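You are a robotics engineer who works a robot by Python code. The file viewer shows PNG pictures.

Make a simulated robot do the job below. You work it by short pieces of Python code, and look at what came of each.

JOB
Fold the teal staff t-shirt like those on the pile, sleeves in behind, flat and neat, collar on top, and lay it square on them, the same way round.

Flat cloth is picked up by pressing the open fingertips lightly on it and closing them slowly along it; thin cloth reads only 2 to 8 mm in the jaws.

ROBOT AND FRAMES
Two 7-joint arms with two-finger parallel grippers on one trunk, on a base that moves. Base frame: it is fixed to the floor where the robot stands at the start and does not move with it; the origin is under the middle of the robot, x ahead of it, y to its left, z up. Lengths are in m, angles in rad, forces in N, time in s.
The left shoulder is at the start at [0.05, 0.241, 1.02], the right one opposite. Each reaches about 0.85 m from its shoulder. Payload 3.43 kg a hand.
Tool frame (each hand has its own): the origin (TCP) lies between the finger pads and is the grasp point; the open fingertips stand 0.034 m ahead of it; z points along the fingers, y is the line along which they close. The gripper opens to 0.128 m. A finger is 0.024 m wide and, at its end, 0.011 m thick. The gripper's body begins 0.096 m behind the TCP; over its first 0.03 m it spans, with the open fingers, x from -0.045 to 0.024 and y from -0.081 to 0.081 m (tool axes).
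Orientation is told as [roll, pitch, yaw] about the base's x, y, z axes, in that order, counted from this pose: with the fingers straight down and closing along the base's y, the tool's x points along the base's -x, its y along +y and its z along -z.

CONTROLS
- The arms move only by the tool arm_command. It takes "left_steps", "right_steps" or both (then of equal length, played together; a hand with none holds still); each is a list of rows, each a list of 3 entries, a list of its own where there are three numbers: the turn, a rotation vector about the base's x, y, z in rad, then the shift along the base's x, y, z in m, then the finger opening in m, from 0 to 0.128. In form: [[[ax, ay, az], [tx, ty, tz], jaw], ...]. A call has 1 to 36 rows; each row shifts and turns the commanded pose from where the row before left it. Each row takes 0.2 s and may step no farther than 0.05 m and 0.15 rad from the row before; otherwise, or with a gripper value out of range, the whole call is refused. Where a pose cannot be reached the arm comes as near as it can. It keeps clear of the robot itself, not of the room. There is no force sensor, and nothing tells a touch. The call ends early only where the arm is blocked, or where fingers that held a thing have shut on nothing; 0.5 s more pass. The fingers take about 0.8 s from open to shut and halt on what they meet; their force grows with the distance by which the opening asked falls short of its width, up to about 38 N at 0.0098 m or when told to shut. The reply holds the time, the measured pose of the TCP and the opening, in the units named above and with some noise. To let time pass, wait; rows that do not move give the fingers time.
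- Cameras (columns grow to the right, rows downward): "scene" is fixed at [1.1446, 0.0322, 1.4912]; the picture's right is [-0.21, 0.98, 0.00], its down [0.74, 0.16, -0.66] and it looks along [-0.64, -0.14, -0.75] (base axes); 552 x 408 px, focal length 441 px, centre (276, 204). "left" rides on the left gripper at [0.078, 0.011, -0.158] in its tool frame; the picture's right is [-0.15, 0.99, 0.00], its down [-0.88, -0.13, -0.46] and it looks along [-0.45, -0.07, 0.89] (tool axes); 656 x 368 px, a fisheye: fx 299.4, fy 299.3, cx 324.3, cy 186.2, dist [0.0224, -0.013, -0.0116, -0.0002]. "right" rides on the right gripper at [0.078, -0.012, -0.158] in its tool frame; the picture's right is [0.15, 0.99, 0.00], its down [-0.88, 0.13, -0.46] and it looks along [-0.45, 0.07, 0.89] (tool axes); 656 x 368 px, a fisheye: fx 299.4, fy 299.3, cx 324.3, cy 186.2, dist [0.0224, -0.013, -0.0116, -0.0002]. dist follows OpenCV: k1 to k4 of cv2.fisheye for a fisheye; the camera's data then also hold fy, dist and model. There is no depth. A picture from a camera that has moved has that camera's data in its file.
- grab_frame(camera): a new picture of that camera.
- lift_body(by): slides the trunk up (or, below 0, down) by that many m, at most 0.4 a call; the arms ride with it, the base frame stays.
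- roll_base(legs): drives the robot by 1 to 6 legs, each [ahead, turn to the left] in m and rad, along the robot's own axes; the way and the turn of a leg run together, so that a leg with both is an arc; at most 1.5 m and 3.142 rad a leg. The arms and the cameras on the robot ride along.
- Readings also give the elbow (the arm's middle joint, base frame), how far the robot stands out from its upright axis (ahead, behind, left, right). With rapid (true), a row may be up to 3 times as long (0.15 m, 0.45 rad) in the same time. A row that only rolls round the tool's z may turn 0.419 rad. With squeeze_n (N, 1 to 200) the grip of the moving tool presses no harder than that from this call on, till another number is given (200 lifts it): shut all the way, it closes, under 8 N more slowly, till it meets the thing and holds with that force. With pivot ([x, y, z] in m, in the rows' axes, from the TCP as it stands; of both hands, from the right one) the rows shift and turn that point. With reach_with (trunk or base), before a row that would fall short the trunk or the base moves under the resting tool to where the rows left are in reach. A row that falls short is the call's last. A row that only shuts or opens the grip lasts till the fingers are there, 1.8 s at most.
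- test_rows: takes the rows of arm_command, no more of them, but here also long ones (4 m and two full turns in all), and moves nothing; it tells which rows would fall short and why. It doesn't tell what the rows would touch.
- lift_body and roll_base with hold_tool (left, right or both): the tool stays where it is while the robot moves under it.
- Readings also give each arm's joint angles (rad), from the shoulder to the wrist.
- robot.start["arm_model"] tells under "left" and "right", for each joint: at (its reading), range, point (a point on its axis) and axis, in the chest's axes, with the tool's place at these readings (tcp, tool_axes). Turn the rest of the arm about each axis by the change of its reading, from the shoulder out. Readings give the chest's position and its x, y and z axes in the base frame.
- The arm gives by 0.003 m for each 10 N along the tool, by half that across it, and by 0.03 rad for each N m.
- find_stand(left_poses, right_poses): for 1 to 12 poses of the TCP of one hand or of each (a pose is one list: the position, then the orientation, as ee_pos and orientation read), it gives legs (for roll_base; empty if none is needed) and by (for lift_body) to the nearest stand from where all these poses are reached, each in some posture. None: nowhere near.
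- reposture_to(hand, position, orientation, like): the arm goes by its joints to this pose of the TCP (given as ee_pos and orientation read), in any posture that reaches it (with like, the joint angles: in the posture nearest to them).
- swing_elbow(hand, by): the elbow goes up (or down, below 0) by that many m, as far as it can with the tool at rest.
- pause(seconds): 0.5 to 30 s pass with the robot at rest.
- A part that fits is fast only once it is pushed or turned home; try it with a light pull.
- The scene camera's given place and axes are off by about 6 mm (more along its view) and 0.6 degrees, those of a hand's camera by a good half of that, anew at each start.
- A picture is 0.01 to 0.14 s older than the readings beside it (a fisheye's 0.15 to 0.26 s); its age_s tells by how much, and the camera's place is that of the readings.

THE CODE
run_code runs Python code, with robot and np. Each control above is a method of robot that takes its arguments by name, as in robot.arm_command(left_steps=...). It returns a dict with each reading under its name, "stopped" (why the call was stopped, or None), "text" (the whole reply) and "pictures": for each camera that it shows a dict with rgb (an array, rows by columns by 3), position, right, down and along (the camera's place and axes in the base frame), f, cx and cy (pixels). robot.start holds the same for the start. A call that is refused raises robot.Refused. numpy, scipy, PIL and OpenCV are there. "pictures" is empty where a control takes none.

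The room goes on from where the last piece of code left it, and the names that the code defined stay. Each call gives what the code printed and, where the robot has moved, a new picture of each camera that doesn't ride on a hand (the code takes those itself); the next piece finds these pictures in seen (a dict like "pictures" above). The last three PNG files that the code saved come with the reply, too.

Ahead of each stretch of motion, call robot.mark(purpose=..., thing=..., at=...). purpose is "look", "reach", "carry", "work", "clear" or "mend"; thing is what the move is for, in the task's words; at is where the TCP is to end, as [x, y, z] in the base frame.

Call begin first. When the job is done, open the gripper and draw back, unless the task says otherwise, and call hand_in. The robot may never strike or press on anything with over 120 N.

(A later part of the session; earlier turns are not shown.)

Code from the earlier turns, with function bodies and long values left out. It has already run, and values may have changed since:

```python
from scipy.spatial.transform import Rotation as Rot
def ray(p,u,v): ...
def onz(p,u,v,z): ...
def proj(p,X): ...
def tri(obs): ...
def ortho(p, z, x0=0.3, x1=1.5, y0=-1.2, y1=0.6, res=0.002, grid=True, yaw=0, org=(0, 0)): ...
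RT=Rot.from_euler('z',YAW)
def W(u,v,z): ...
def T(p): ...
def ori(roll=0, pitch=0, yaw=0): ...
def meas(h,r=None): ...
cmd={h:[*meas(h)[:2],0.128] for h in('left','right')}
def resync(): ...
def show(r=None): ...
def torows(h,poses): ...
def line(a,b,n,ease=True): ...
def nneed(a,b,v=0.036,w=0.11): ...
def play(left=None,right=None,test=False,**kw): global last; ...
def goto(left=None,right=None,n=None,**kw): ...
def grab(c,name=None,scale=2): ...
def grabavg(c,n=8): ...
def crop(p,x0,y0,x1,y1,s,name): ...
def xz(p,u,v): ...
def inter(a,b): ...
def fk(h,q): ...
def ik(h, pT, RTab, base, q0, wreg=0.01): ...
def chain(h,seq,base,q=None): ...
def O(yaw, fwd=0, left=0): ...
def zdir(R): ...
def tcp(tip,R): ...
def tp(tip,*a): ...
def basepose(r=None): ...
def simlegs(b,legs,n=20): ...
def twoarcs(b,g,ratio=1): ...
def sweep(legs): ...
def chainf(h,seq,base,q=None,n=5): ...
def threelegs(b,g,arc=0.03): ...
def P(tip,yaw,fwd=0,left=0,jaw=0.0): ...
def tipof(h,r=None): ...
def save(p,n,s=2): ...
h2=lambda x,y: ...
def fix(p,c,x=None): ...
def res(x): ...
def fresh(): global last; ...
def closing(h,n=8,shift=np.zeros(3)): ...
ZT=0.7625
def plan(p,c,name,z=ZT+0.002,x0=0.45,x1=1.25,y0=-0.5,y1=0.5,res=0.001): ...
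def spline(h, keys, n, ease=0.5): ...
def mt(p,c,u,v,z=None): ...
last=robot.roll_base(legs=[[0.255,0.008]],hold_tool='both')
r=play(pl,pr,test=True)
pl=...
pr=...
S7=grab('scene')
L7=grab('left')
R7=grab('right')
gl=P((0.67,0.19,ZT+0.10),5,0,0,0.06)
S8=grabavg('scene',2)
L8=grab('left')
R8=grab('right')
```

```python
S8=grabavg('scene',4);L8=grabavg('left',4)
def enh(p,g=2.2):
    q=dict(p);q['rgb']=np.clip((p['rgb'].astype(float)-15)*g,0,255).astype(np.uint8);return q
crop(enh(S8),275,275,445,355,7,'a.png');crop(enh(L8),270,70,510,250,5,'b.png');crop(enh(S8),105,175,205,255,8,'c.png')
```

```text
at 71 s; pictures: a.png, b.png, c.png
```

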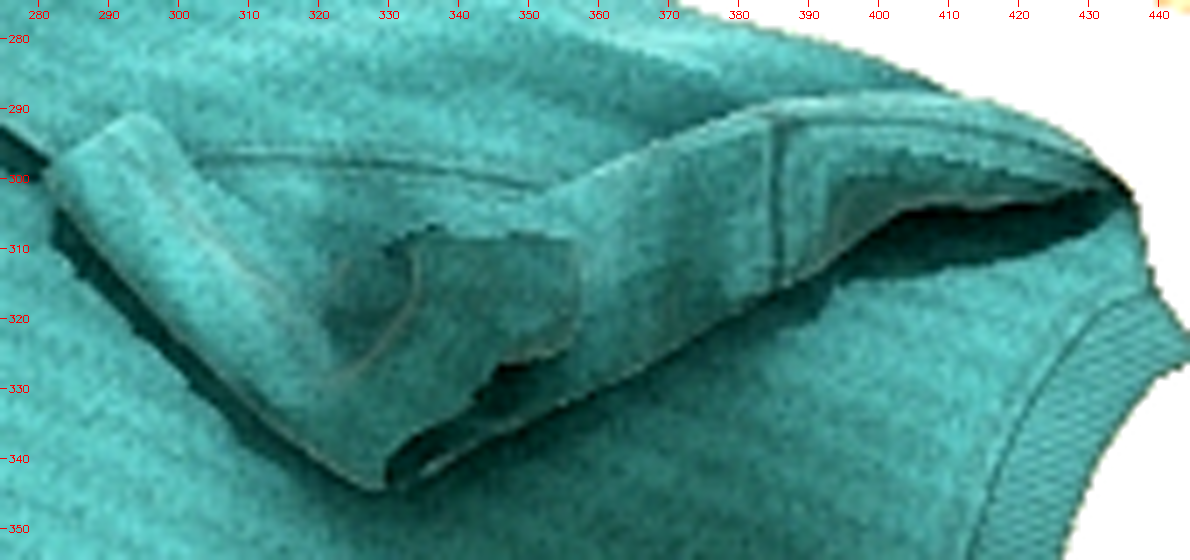

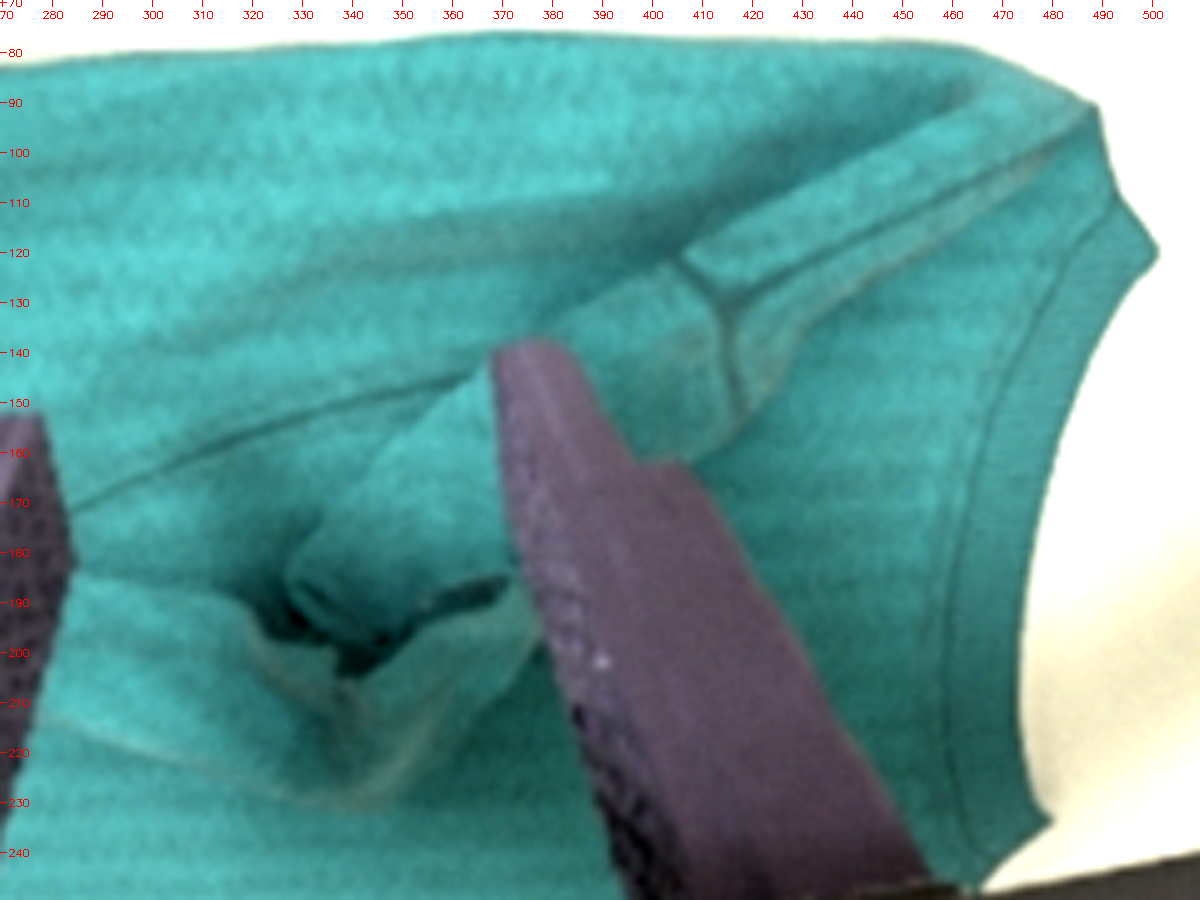

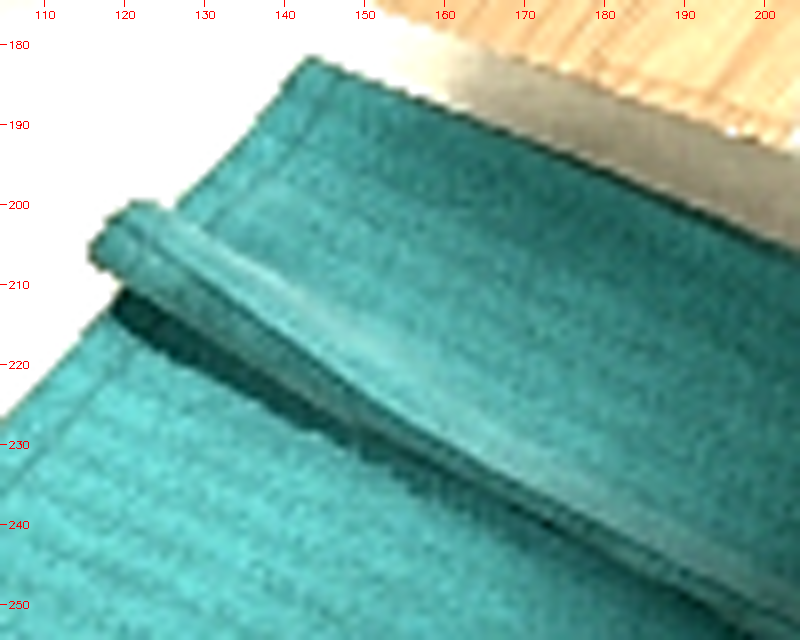

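```python
Sf=fix(S8,'scene');Lf=fix(L8,'left')
def t2(*o):
    X,e=tri(list(o));X=T(X);print(X[:2].round(4),'h',round(X[2]-ZT,4),e)
t2((Sf,385,291),(Lf,414,130))
t2((Sf,357,309),(Lf,373,186))
t2((Sf,333,309),(Lf,340,202))
t2((Sf,328,344),(Lf,342,231))
t2((Sf,435,301),(Lf,489,91))
t2((Sf,447,325.5),(Lf,501,120))
t2((Sf,353,302),(Lf,366,143))
t2((Sf,386,316),(Lf,418,155))
t2((Sf,116,206),(fix(R8,'right'),193,119))
t2((Sf,122,200),(fix(R8,'right'),175,116))
t2((Sf,143,181.5),(fix(R8,'right'),135,106))
```

```text
[0.6711 0.2681] h 0.0361 [0.0004, 0.0004]
[0.7253 0.2319] h 0.0367 [0.0009, 0.0009]
[0.7415 0.197 ] h 0.0367 [0.0017, 0.0017]
[0.7934 0.2033] h 0.0126 [0.0032, 0.0032]
[0.6376 0.3565] h 0.0096 [0.0007, 0.0007]
[0.6708 0.385 ] h -0.0024 [0.001, 0.001]
[0.6943 0.2247] h 0.002 [0.0037, 0.0037]
[0.7046 0.2817] h 0.0129 [0.0007, 0.0007]
[ 0.691  -0.3031] h 0.0199 [0.0009, 0.0009]
[ 0.6708 -0.3009] h 0.0223 [0.0014, 0.0014]
[ 0.6054 -0.2948] h 0.018 [0.0001, 0.0001]
at 71 s; pictures: none, as the robot has not moved
```

```python
pl=spline('left',[P((0.664,0.203,ZT+0.05),18,0,0,0.06),P((0.668,0.209,ZT+0.019),22,0,0,0.06)],8)
pr=spline('right',[P((0.72,-0.283,ZT+0.09),-90,-3,0,0.015),P((0.647,-0.278,ZT+0.05),-90,0,0,0.0),P((0.648,-0.278,ZT+0.014),-90,0,0,0.0)],8)
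pl+=spline(pl[-1],[P((0.72,0.229,ZT+0.013),22,0,0,0.06),P((0.775,0.248,ZT+0.011),22,0,0,0.06),P((0.83,0.262,ZT+0.011),22,0,0,0.06)],10,0.3)
pr+=spline(pr[-1],[P((0.675,-0.278,ZT+0.009),-90),P((0.703,-0.278,ZT+0.007),-90),P((0.732,-0.278,ZT+0.007),-90)],10,0.3)
pl+=spline(pl[-1],[P((0.85,0.262,ZT+0.085),22,0,0,0.06)],3)
pr+=spline(pr[-1],[P((0.77,-0.278,ZT+0.075),-90,0,0,0.03)],3)
r=play(pl,pr,test=True)
def maxstep(h,ps):
    R=torows(h,ps);return round(max(np.linalg.norm(r[1]) for r in R),3),round(max(np.linalg.norm(r[0]) for r in R),3)
print(maxstep('left',pl),maxstep('right',pr))
if 'every row' in r['text']:
    robot.mark(purpose='work',thing='smooth the near sleeve and edge of the teal staff t-shirt',at=pl[-1][0].tolist())
    play(pl,pr);show()
    S9=grab('scene');save(S9,'a.png')
    L9=grab('left');save(enh(L9,1.6),'c.png');R9=grab('right');save(enh(R9,1.6),'b.png')
```

```text
right hand would fall short: row 6, 7, 8 (row 6: joint 4 at its end (1 is at the shoulder); short by 0.017 m and 0.0 rad; another posture of the arm reaches the last pose; with reach_with the robot looks for a place from which the rows are in reach)
(np.float64(0.032), np.float64(0.066)) (np.float64(0.051), np.float64(0.03))
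at 71 s; pictures: scene
```

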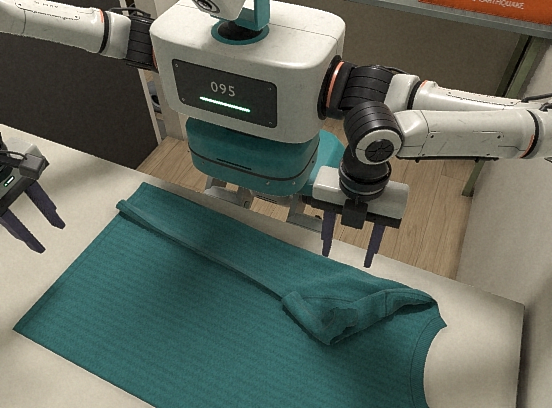

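```python
pl=spline('left',[P((0.664,0.203,ZT+0.05),18,0,0,0.06),P((0.668,0.209,ZT+0.019),22,0,0,0.06)],9)
pr=spline('right',[P((0.74,-0.283,ZT+0.09),-90,-12,0,0.015),P((0.655,-0.278,ZT+0.05),-90,-20,0,0.0),P((0.646,-0.278,ZT+0.017),-90,-20,0,0.0)],9)
pl+=spline(pl[-1],[P((0.72,0.229,ZT+0.013),22,0,0,0.06),P((0.775,0.248,ZT+0.011),22,0,0,0.06),P((0.83,0.262,ZT+0.011),22,0,0,0.06)],10,0.3)
pr+=spline(pr[-1],[P((0.673,-0.278,ZT+0.012),-90,-20),P((0.70,-0.278,ZT+0.010),-90,-20),P((0.73,-0.278,ZT+0.010),-90,-20)],10,0.3)
pl+=spline(pl[-1],[P((0.85,0.262,ZT+0.085),22,0,0,0.06)],3)
pr+=spline(pr[-1],[P((0.77,-0.278,ZT+0.075),-90,-10,0,0.03)],3)
r=play(pl,pr,test=True)
print(maxstep('left',pl),maxstep('right',pr))
if 'every row' in r['text']:
    robot.mark(purpose='work',thing='smooth the near sleeve and edge of the teal staff t-shirt',at=pl[-1][0].tolist())
    play(pl,pr);show()
    S9=grab('scene');save(S9,'a.png')
    L9=grab('left');save(enh(L9,1.6),'c.png');R9=grab('right');save(enh(R9,1.6),'b.png')
```

```text
every row is in reach
(np.float64(0.032), np.float64(0.06)) (np.float64(0.043), np.float64(0.073))
left T [0.8501 0.2613 0.8821] rpy [ 0.   0.1 22.1] gap 0.0595 err [-0.     -0.0007  0.0006] elbow [0.59 0.4  1.1 ] q [2.142, 1.056, -2.019, 1.667, -1.295, 1.606, -2.208]
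right T [ 0.7764 -0.2781  0.8713] rpy [-10.2   0.1 -90. ] gap 0.03 err [ 0.0004 -0.0002  0.0003] elbow [ 0.65 -0.52  1.16] q [2.211, 0.677, -2.1, 1.887, -0.972, 1.438, -0.565]
base [ 0.391 -0.102] 0.6 chest [0.3626, -0.1782, 1.0186] out [0.51, 0.28, 0.57, 0.49] clock 75.9 stopped None
at 76 s; pictures: scene, a.png, c.png, b.png
```

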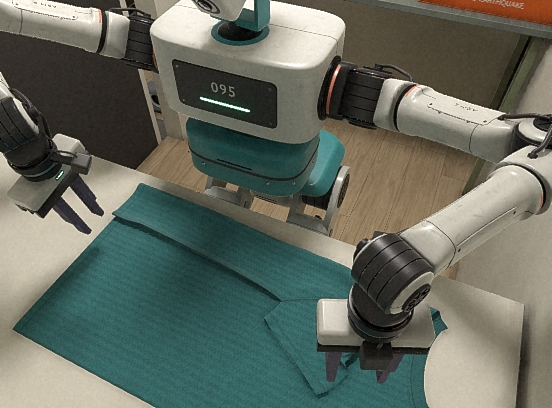

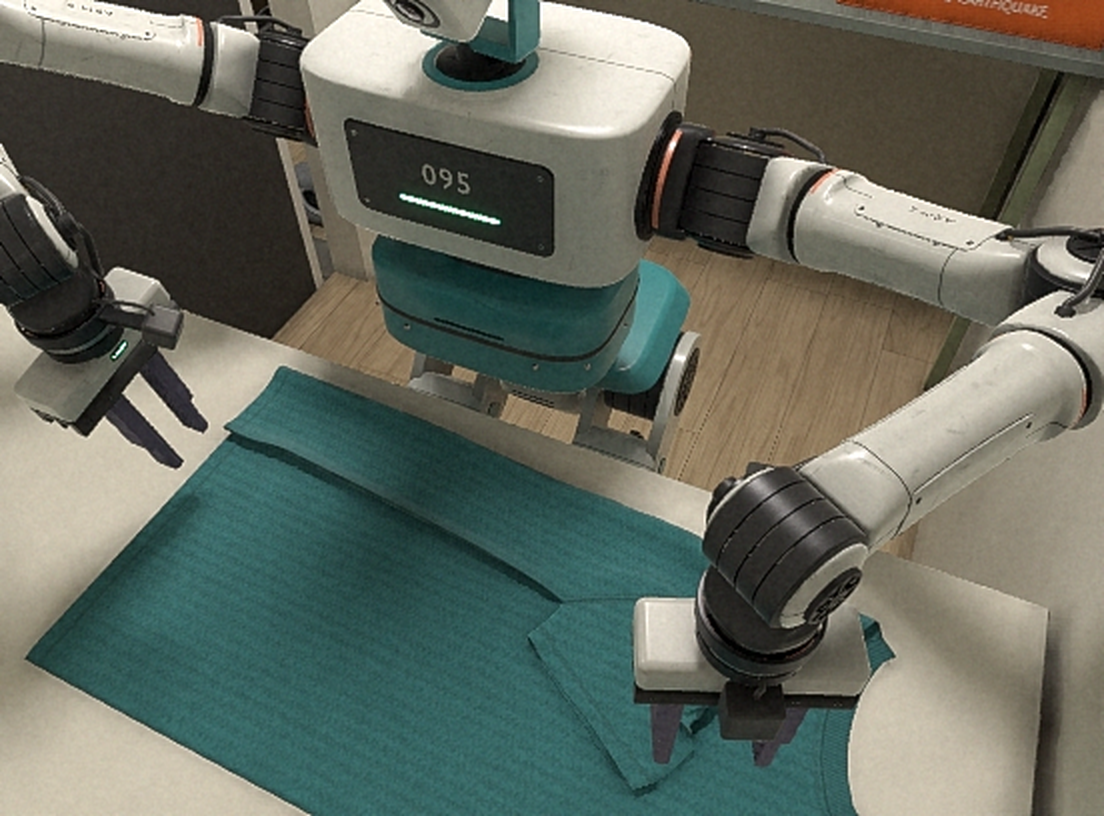

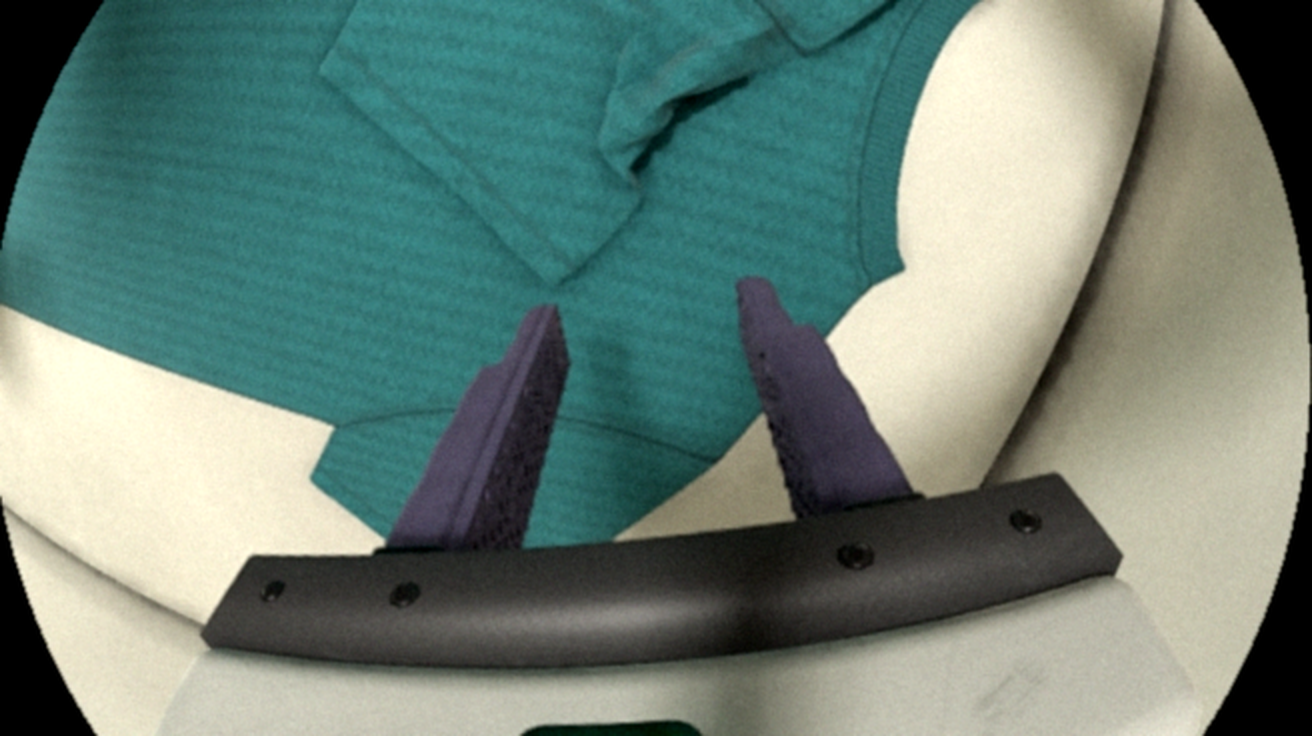

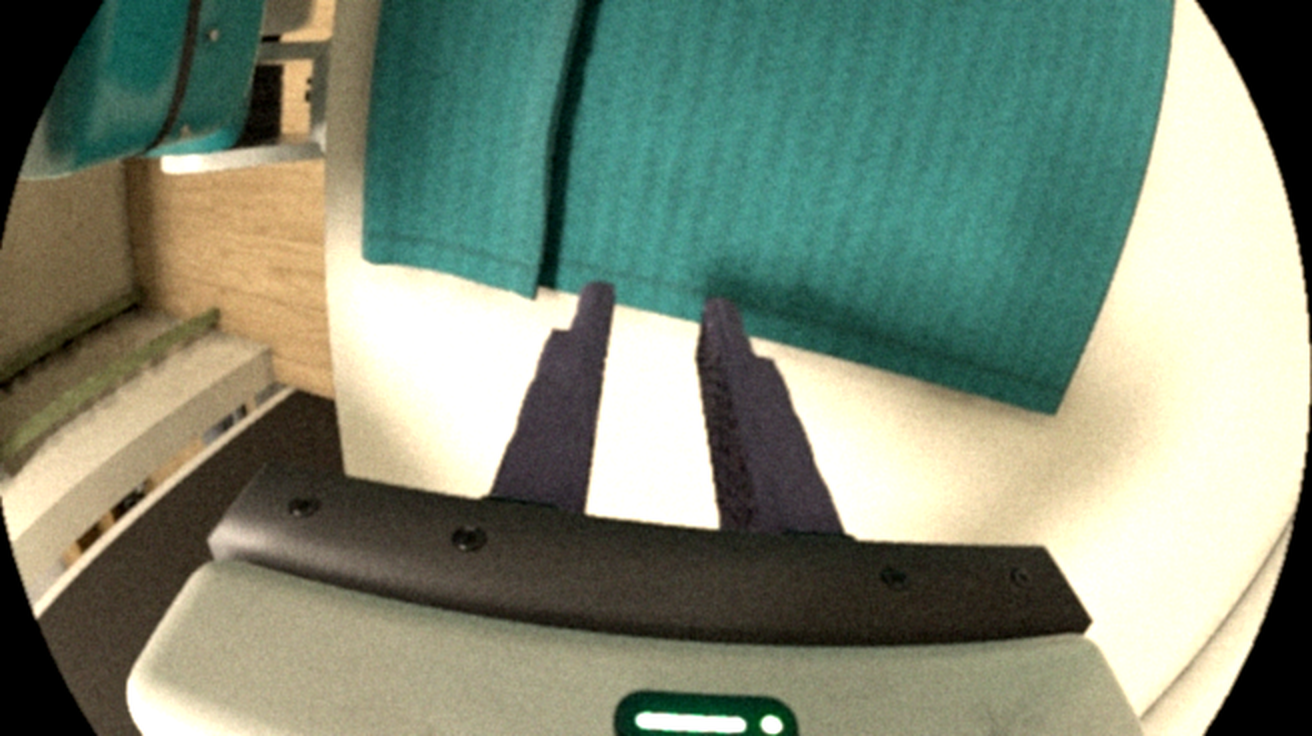

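```python
plan(enh(S9,1.4),'scene','a.png',z=ZT+0.005,x0=0.55,x1=1.1,y0=-0.36,y1=0.42,res=0.0007)
plan(enh(L9,1.6),'left','b.png',z=ZT+0.003,x0=0.65,x1=1.2,y0=-0.1,y1=0.45,res=0.0006)
for nm,uv in dict(FC2=(600,528),FC1=(417,394),FA=(450,333),neck=(987,166),FH=(41,245)).items(): print(nm,mt(L7,'left',*h2(*uv),ZT))
for nm,uv in dict(tip=(557,287),C1=(319,70),FC1=(311,480),FA=(334,427),FS=(717,463),neck=(905,268),Snear=(805,52)).items(): print(nm,mt(L9,'left',*h2(*uv),ZT+0.002))
print('FH',mt(R9,'right',*h2(1056,414),ZT),mt(R7,'right',*h2(893,321),ZT),mt(R9,'right',*h2(1172,30),ZT))
```

```text
FC2 [1.1257 0.2106 0.7625]
FC1 [1.0422 0.0759 0.7625]
FA [0.9945 0.0965 0.7625]
neck [0.8242 0.3854 0.7625]
FH [ 0.9821 -0.3148  0.7625]
tip [0.8777 0.2189 0.7645]
C1 [0.7911 0.0799 0.7645]
FC1 [1.0419 0.0777 0.7645]
FA [0.9936 0.0981 0.7645]
FS [0.9589 0.3241 0.7645]
neck [0.8243 0.3844 0.7645]
Snear [0.7406 0.3031 0.7645]
FH [ 0.9832 -0.3102  0.7625] [ 0.9825 -0.3091  0.7625] [ 0.9886 -0.0948  0.7625]
at 76 s; pictures: a.png, b.png
```

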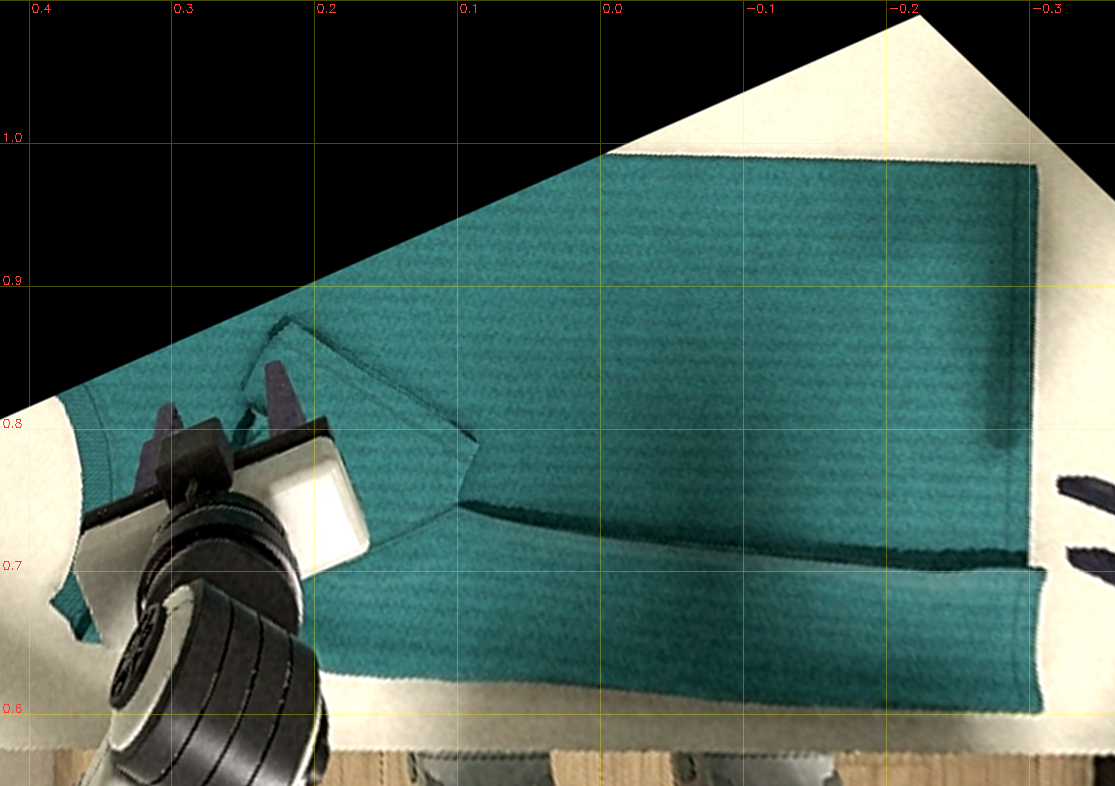

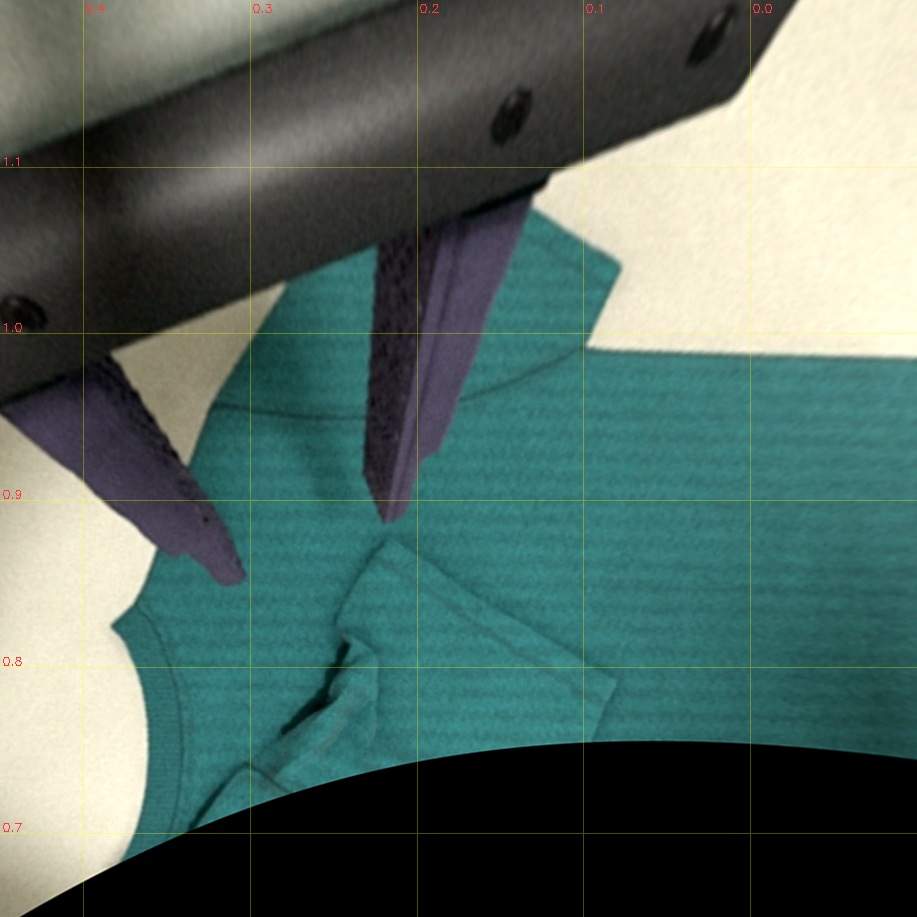

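```python
def P2(tip,yaw,lean=0,jaw=0.0,side=0):
    # lean about the closing axis (fingers toward the yawed +u), side: about the tool's own x
    R=RT*Rot.from_euler('z',np.radians(yaw))*Rot.from_euler('y',-np.radians(lean))*Rot.from_euler('x',np.radians(side))
    return [RT.apply(tcp(tip,R)),R,jaw]
gl=P2((1.102,0.197,ZT+0.0025),10,20,0.04);gr=P((0.957,-0.292,ZT-0.002),-90,0,0,0.04)
hl=P2((1.098,0.197,ZT+0.03),10,20,0.04);hr=P((0.957,-0.292,ZT+0.028),-90,0,0,0.04)
pl=spline('left',[P2((1.03,0.215,ZT+0.075),14,14,0.045),hl],9);pr=spline('right',[P((0.90,-0.288,ZT+0.065),-90,-2,0,0.04),hr],9)
r=play(pl+[gl],pr+[gr],test=True);print(maxstep('left',pl),maxstep('right',pr))
if 'every row' in r['text']:
    robot.mark(purpose='reach',thing='far sleeve and hem corner of the teal staff t-shirt',at=gl[0].tolist())
    play(pl,pr);show()
    L10=grab('left');R10=grab('right');save(L10,'a.png');save(R10,'b.png')
    plan(L10,'left','c.png',z=ZT,x0=1.0,x1=1.2,y0=0.08,y1=0.32,res=0.0003)
```

```text
every row is in reach
(np.float64(0.046), np.float64(0.072)) (np.float64(0.032), np.float64(0.037))
left T [1.087  0.194  0.8247] rpy [  0.3 -19.9  10.1] gap 0.0406 err [ 0.0002 -0.001   0.0003] elbow [0.72 0.26 1.07] q [1.773, 0.464, -1.953, 0.866, -1.433, 1.178, -2.571]
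right T [ 0.9575 -0.2928  0.8246] rpy [ -0.4   0.  -90. ] gap 0.0379 err [ 0.0004 -0.0009  0.0001] elbow [ 0.71 -0.46  1.12] q [1.944, 0.442, -2.105, 1.232, -1.117, 1.365, -0.916]
base [ 0.391 -0.102] 0.6 chest [0.3625, -0.1784, 1.0194] out [0.72, 0.28, 0.43, 0.43] clock 78.1 stopped None
at 78 s; pictures: scene, a.png, b.png, c.png
```

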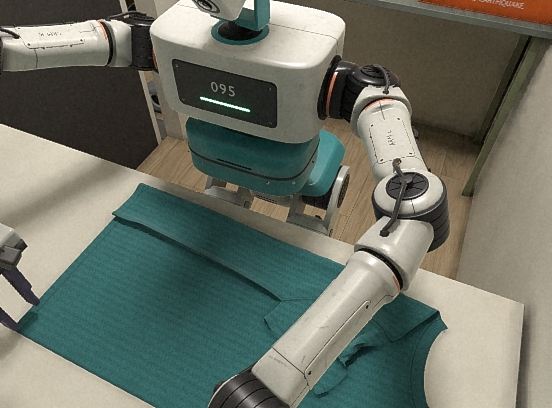

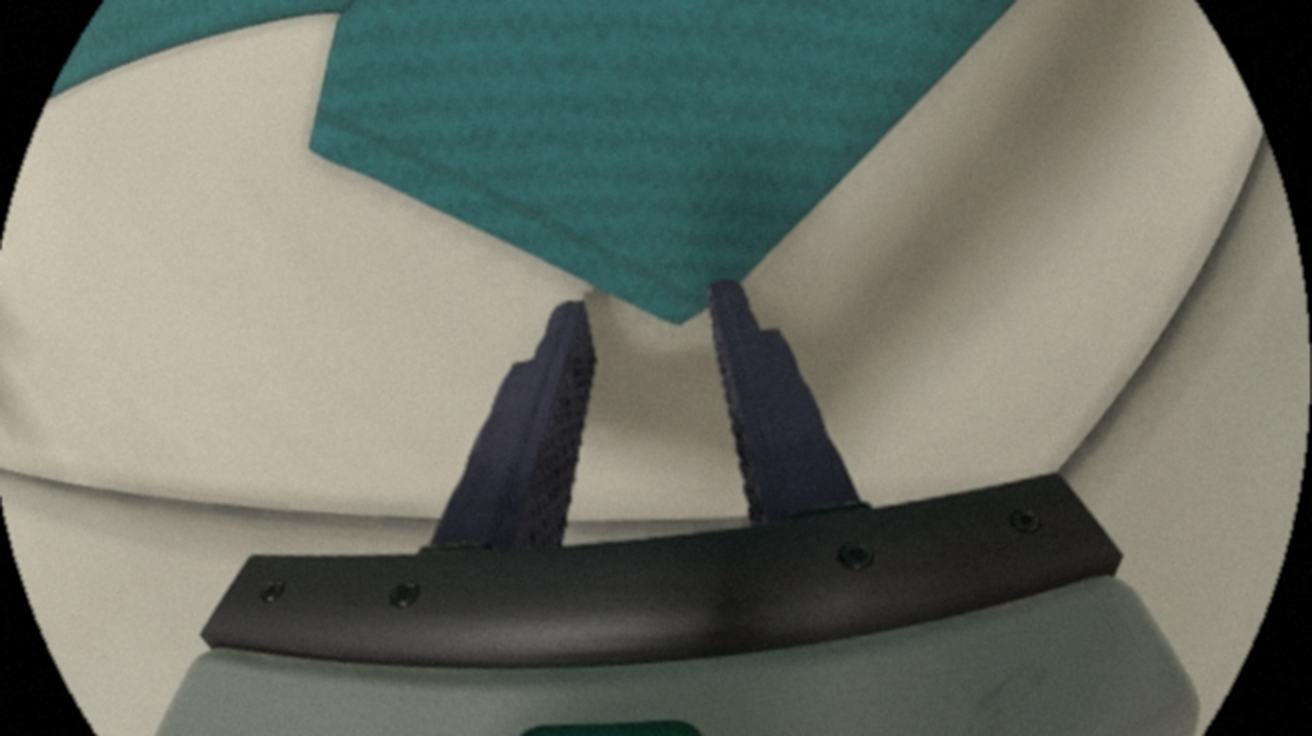

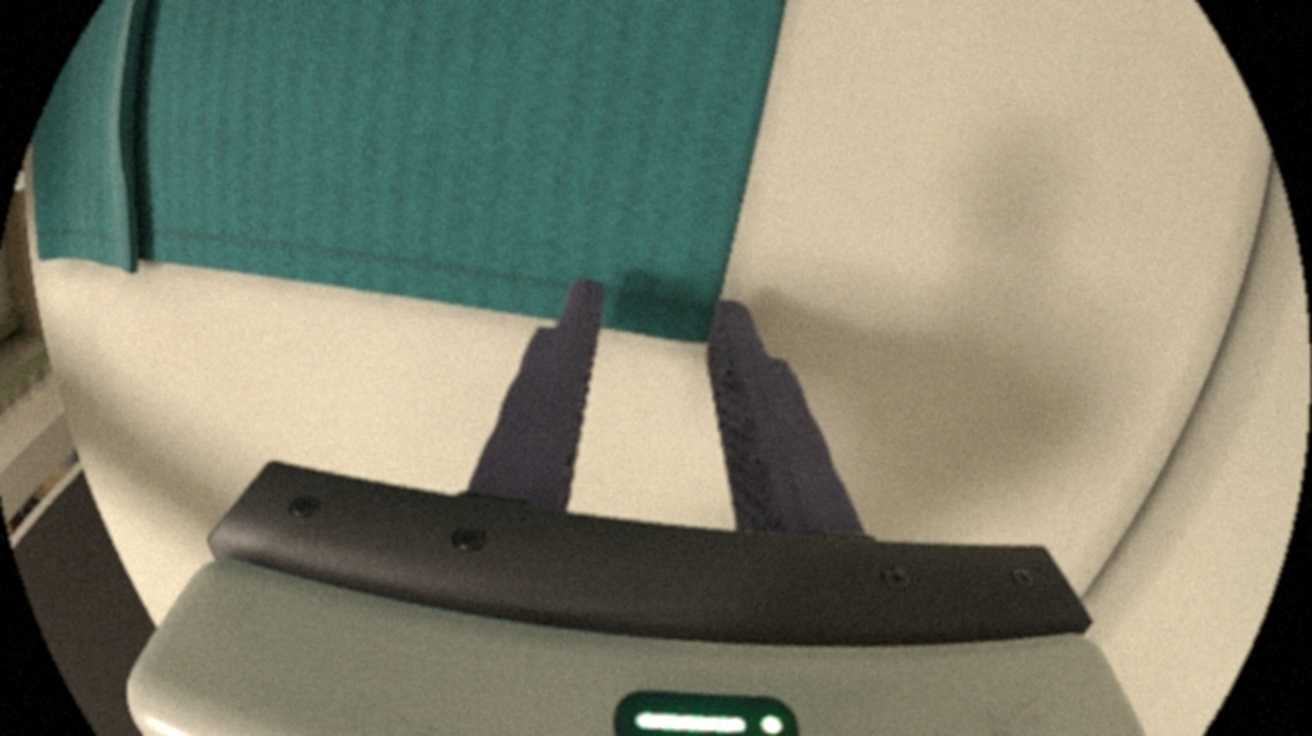

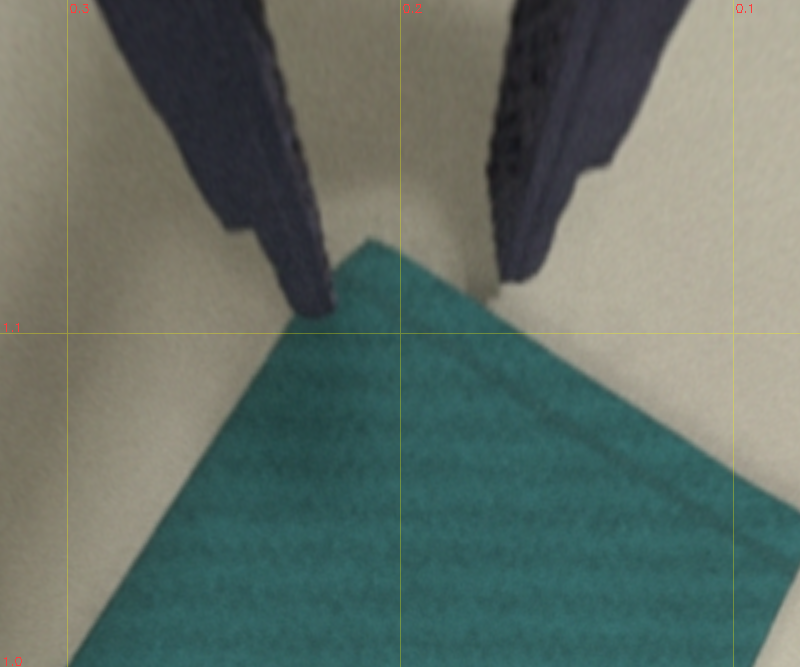

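```python
gl=P2((1.103,0.199,ZT+0.001),10,20,0.04);gr=P((0.9575,-0.293,ZT-0.002),-90,0,0,0.04)
goto(gl,gr,n=4);show()
ez=[meas(h)[0][2]-cmd[h][0][2] for h in cmd];print(ez)
def closing2(h,n,shift=(0,0,0)):
    p,R,j=cmd[h];js=list(np.linspace(j,0.012,n)[1:])+[0,0,0];out=[];prev=j
    for x in js:
        out.append([p+RT.apply(shift)*(j-max(prev,0.005))/(j-0.005),R,x]);prev=x
    return out
if min(ez)>0.001:
    robot.mark(purpose='work',thing='pinch the far sleeve and hem corner of the teal staff t-shirt',at=cmd['left'][0].tolist())
    play(closing2('left',7),closing2('right',7,(-0.012,0,0)));show()
save(grab('left'),'a.png');save(grab('right'),'b.png')
```

```text
left T [1.0917 0.1967 0.798 ] rpy [  0.1 -20.1  10.2] gap 0.0406 err [ 0.0001 -0.0003  0.0026] elbow [0.72 0.26 1.05] q [1.717, 0.45, -1.953, 0.829, -1.443, 1.131, -2.585]
right T [ 0.9581 -0.2928  0.7969] rpy [ -0.3   0.  -90.1] gap 0.0379 err [0.0006 0.     0.0024] elbow [ 0.72 -0.46  1.1 ] q [1.897, 0.442, -2.115, 1.237, -1.145, 1.314, -0.908]
base [ 0.391 -0.102] 0.6 chest [0.3618, -0.1782, 1.0196] out [0.73, 0.28, 0.43, 0.43] clock 79.3 stopped None
[np.float64(0.0025504508932792103), np.float64(0.0024000000000000687)]
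left T [1.0921 0.1965 0.798 ] rpy [ -0.  -20.1  10.1] gap 0.0036 err [ 0.0004 -0.0006  0.0026] elbow [0.72 0.26 1.05] q [1.717, 0.45, -1.95, 0.827, -1.443, 1.129, -2.587]
right T [ 0.9462 -0.2933  0.797 ] rpy [  0.1  -0.1 -89.9] gap 0.0043 err [ 0.0006 -0.0005  0.0025] elbow [ 0.71 -0.47  1.11] q [1.918, 0.473, -2.121, 1.316, -1.162, 1.297, -0.867]
base [ 0.391 -0.102] 0.6 chest [0.3619, -0.1782, 1.0194] out [0.73, 0.28, 0.43, 0.44] clock 86.9 stopped None
at 87 s; pictures: scene, a.png, b.png
```

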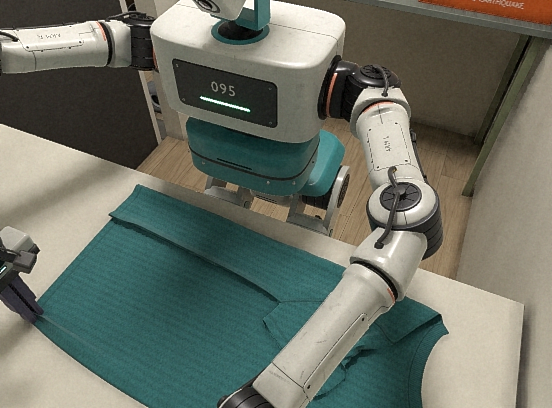

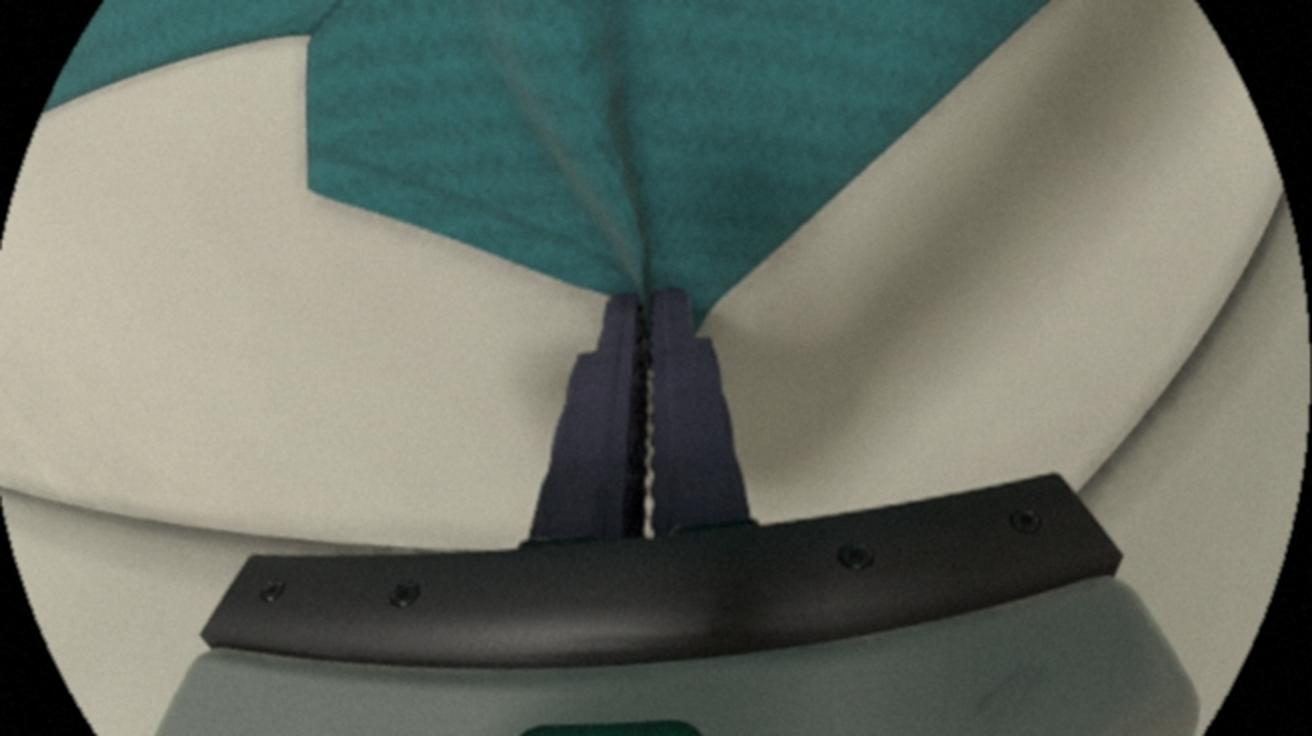

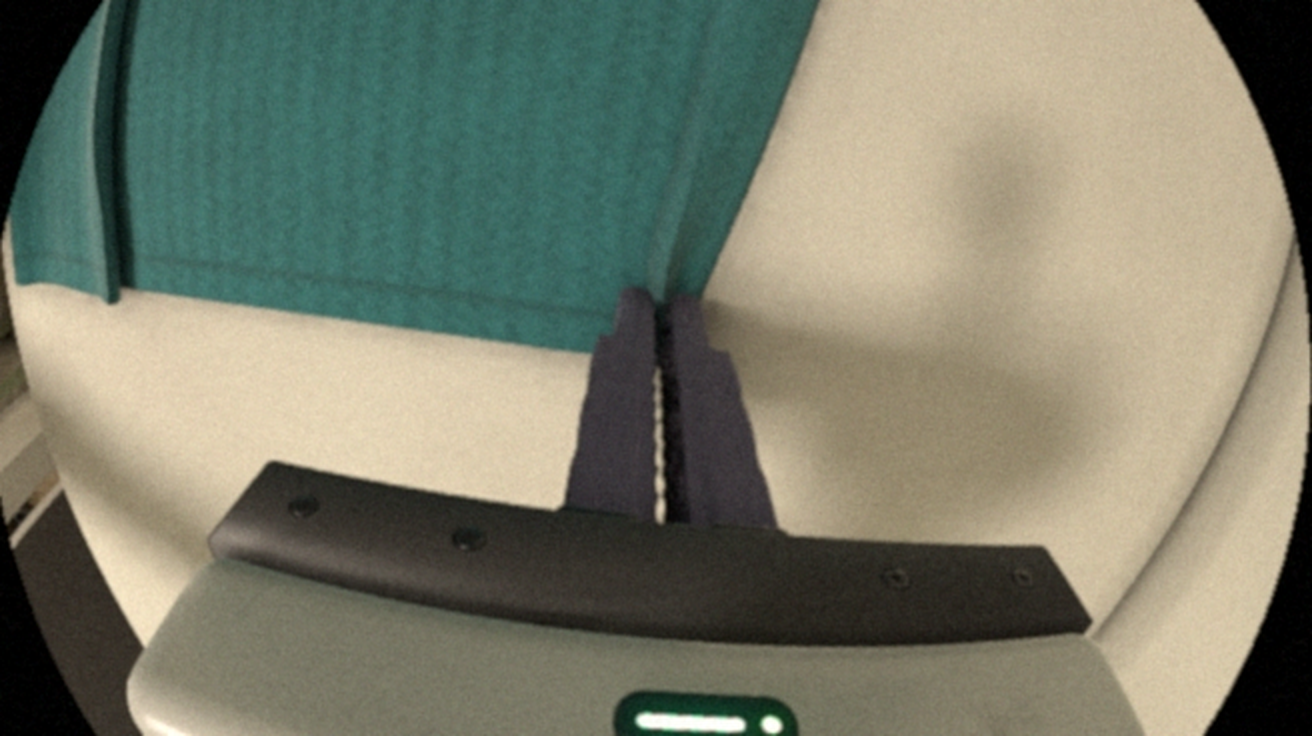

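```python
pl=spline('left',[P2((1.05,0.199,ZT+0.08),10,24),P2((0.98,0.199,ZT+0.145),9,28),P2((0.905,0.2,ZT+0.172),8,30),P2((0.83,0.202,ZT+0.122),6,28),P2((0.762,0.203,ZT+0.04),4,24)],18)
pr=spline('right',[P((0.932,-0.293,ZT+0.026),-90,8),P((0.91,-0.293,ZT+0.048),-90,17),P((0.883,-0.293,ZT+0.060),-90,26),P((0.856,-0.292,ZT+0.050),-90,34),P((0.836,-0.292,ZT+0.030),-90,42)],18)
r=play(pl,pr,test=True);print(maxstep('left',pl),maxstep('right',pr))
def predict(h,ps,base=None):
    q=np.array(last[h+'_joint angles']);els=[];es=[]
    for p,Rr,j in ps:
        q,e,er,el=ik(h,T(p),Rr,base or basepose(),q);els.append(el);es.append(e)
    els=np.array(els);print(h,'max err',round(max(es),4),'elbow min',els.min(0).round(3),'max',els.max(0).round(3),'q',q.round(2));return els
e=predict('left',pl);predict('right',pr)
if 'every row' in r['text'] and e[:,1].max()<0.452:
    robot.mark(purpose='work',thing='fold the far side and sleeve of the teal staff t-shirt in',at=pl[-1][0].tolist())
    play(pl,pr);show()
    S11=grab('scene');L11=grab('left');R11=grab('right')
    plan(enh(S11,1.4),'scene','a.png',z=ZT+0.008,x0=0.55,x1=1.0,y0=-0.36,y1=0.42,res=0.0007);save(enh(L11,1.4),'b.png');save(S11,'c.png')
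```

```text
left hand would fall short: row 18 (row 18: joint 4 at its end (1 is at the shoulder); short by 0.008 m and 0.0 rad; the last pose is in reach with the trunk moved by -0.05 m; with reach_with the robot looks for a place from which the rows are in reach)
right hand would fall short: row 18 (row 18: joint 4 at its end (1 is at the shoulder); short by 0.005 m and 0.017 rad; the last pose is in reach with the trunk moved by 0.05 m; with reach_with the robot looks for a place from which the rows are in reach)
(np.float64(0.033), np.float64(0.025)) (np.float64(0.012), np.float64(0.057))
left max err 0.0077 elbow min [0.492 0.271 1.04 ] max [0.717 0.445 1.105] q [ 2.04  1.44 -1.91  2.48 -1.79  1.42 -2.02]
right max err 0.0122 elbow min [ 0.627 -0.568  1.108] max [ 0.71  -0.475  1.195] q [ 2.37  0.61 -2.54  2.48 -2.32  1.01  0.5 ]
at 87 s; pictures: scene
```

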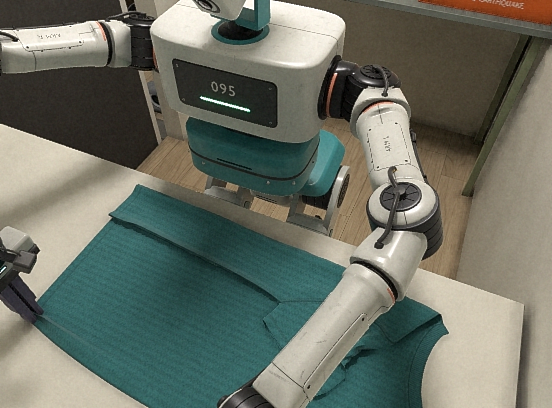

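```python
pl=spline('left',[P2((1.05,0.199,ZT+0.08),10,23),P2((0.98,0.199,ZT+0.145),9,25),P2((0.905,0.2,ZT+0.172),8,25),P2((0.83,0.202,ZT+0.122),6,22),P2((0.762,0.203,ZT+0.04),4,16)],18)
pr=spline('right',[P((0.932,-0.293,ZT+0.026),-90,7),P((0.91,-0.293,ZT+0.048),-90,15),P((0.883,-0.293,ZT+0.060),-90,22),P((0.856,-0.292,ZT+0.050),-90,29),P((0.836,-0.292,ZT+0.030),-90,34)],18)
r=play(pl,pr,test=True)
e=predict('left',pl);predict('right',pr)
if 'every row' in r['text'] and e[:,1].max()<0.452:
    robot.mark(purpose='work',thing='fold the far side and sleeve of the teal staff t-shirt in',at=pl[-1][0].tolist())
    play(pl,pr);show()
    S11=grab('scene');L11=grab('left');R11=grab('right')
    plan(enh(S11,1.4),'scene','a.png',z=ZT+0.008,x0=0.55,x1=1.0,y0=-0.36,y1=0.42,res=0.0007);save(enh(L11,1.4),'b.png');save(S11,'c.png')
```

```text
every row is in reach
left max err 0.0 elbow min [0.511 0.271 1.045] max [0.717 0.44  1.112] q [ 1.96  1.37 -1.8   2.4  -1.66  1.48 -2.06]
right max err 0.0 elbow min [ 0.63  -0.575  1.104] max [ 0.711 -0.475  1.122] q [ 2.04  0.91 -2.09  2.44 -2.11  1.26  0.08]
left T [0.7525 0.202  0.8346] rpy [ -0.2 -16.    4.1] gap 0.0036 err [-0.0002 -0.0003 -0.0006] elbow [0.51 0.44 1.06] q [2.25, 1.361, -2.112, 2.402, -1.635, 1.422, -2.053]
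right T [ 0.8173 -0.2923  0.8211] rpy [ 33.6   0.  -89.9] gap 0.0041 err [ 0.0002 -0.0004  0.0004] elbow [ 0.63 -0.57  1.13] q [2.155, 0.862, -2.201, 2.433, -2.079, 1.178, 0.106]
base [ 0.391 -0.102] 0.6 chest [0.3626, -0.1784, 1.0186] out [0.46, 0.28, 0.61, 0.54] clock 91.0 stopped None
at 92 s; pictures: scene, a.png, b.png, c.png
```

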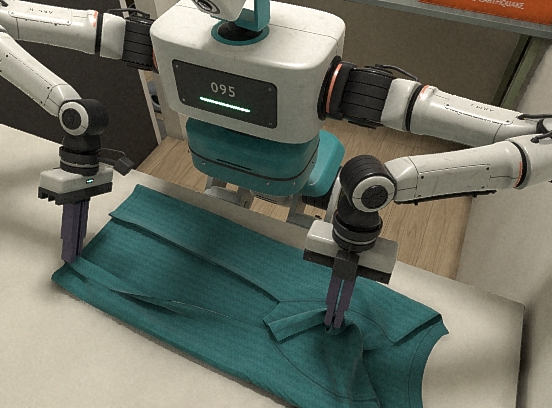

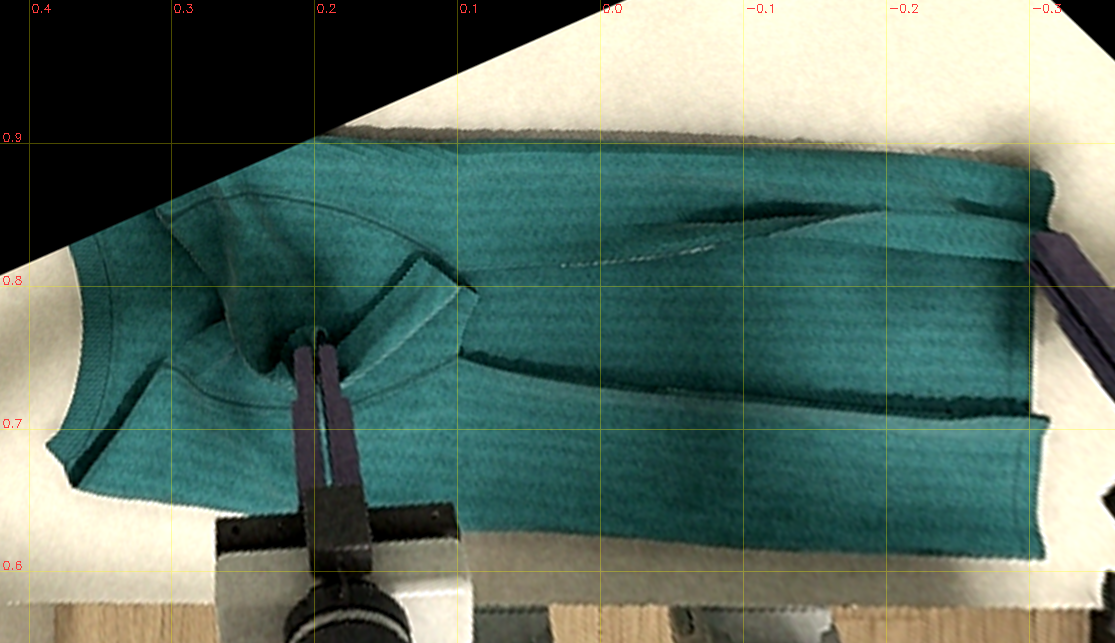

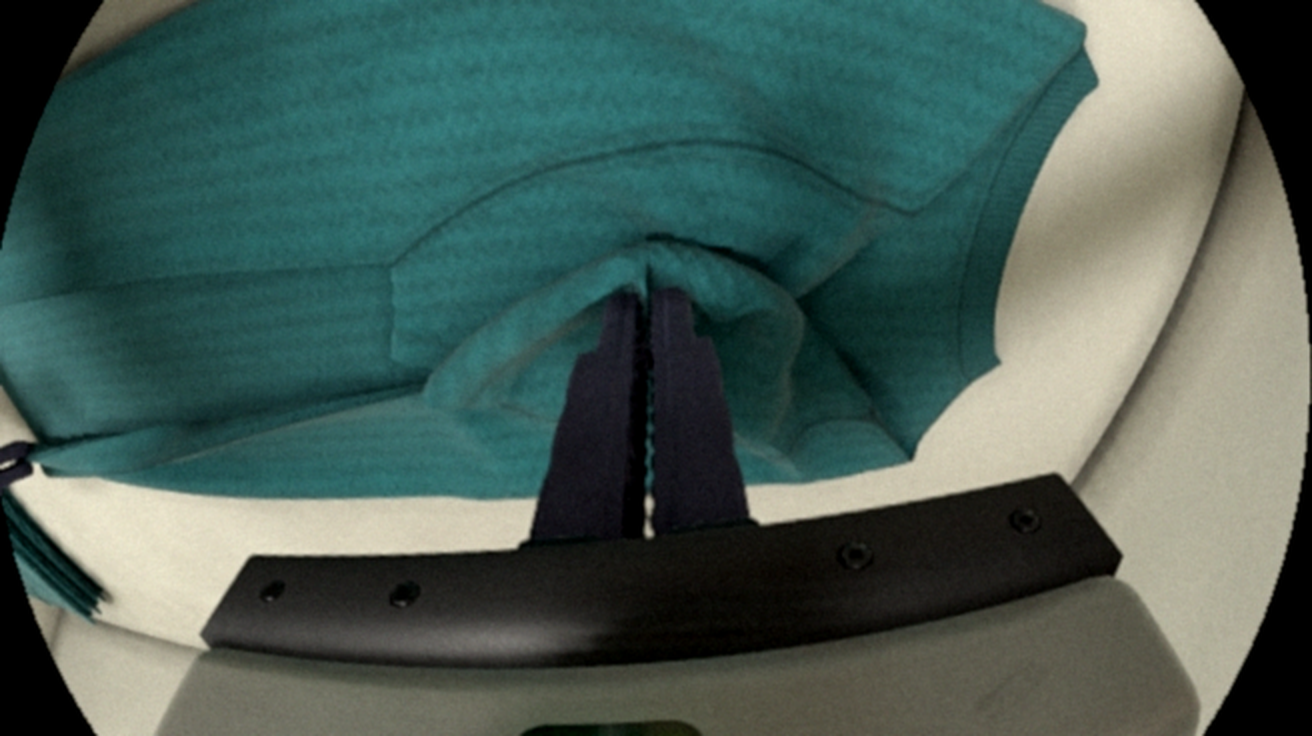

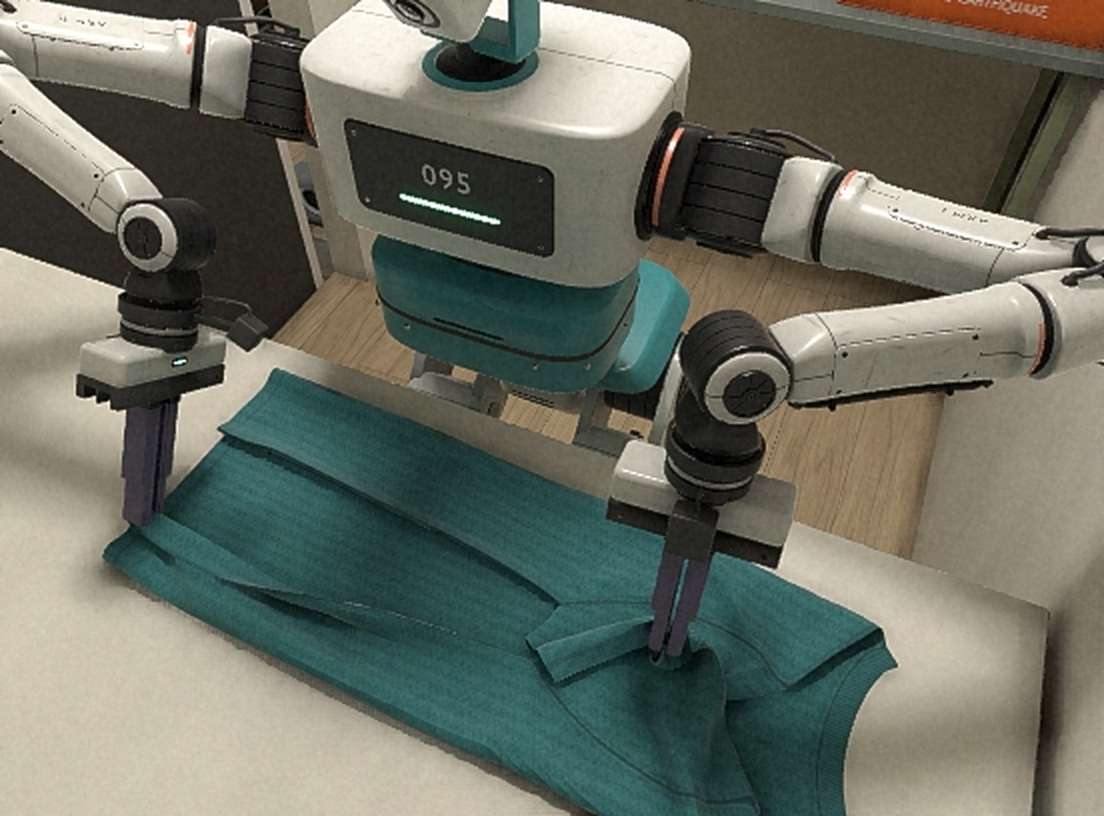

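```python
plan(enh(L11,1.4),'left','a.png',z=ZT+0.008,x0=0.55,x1=1.0,y0=-0.36,y1=0.42,res=0.0007)
```

```text
at 92 s; pictures: a.png
```

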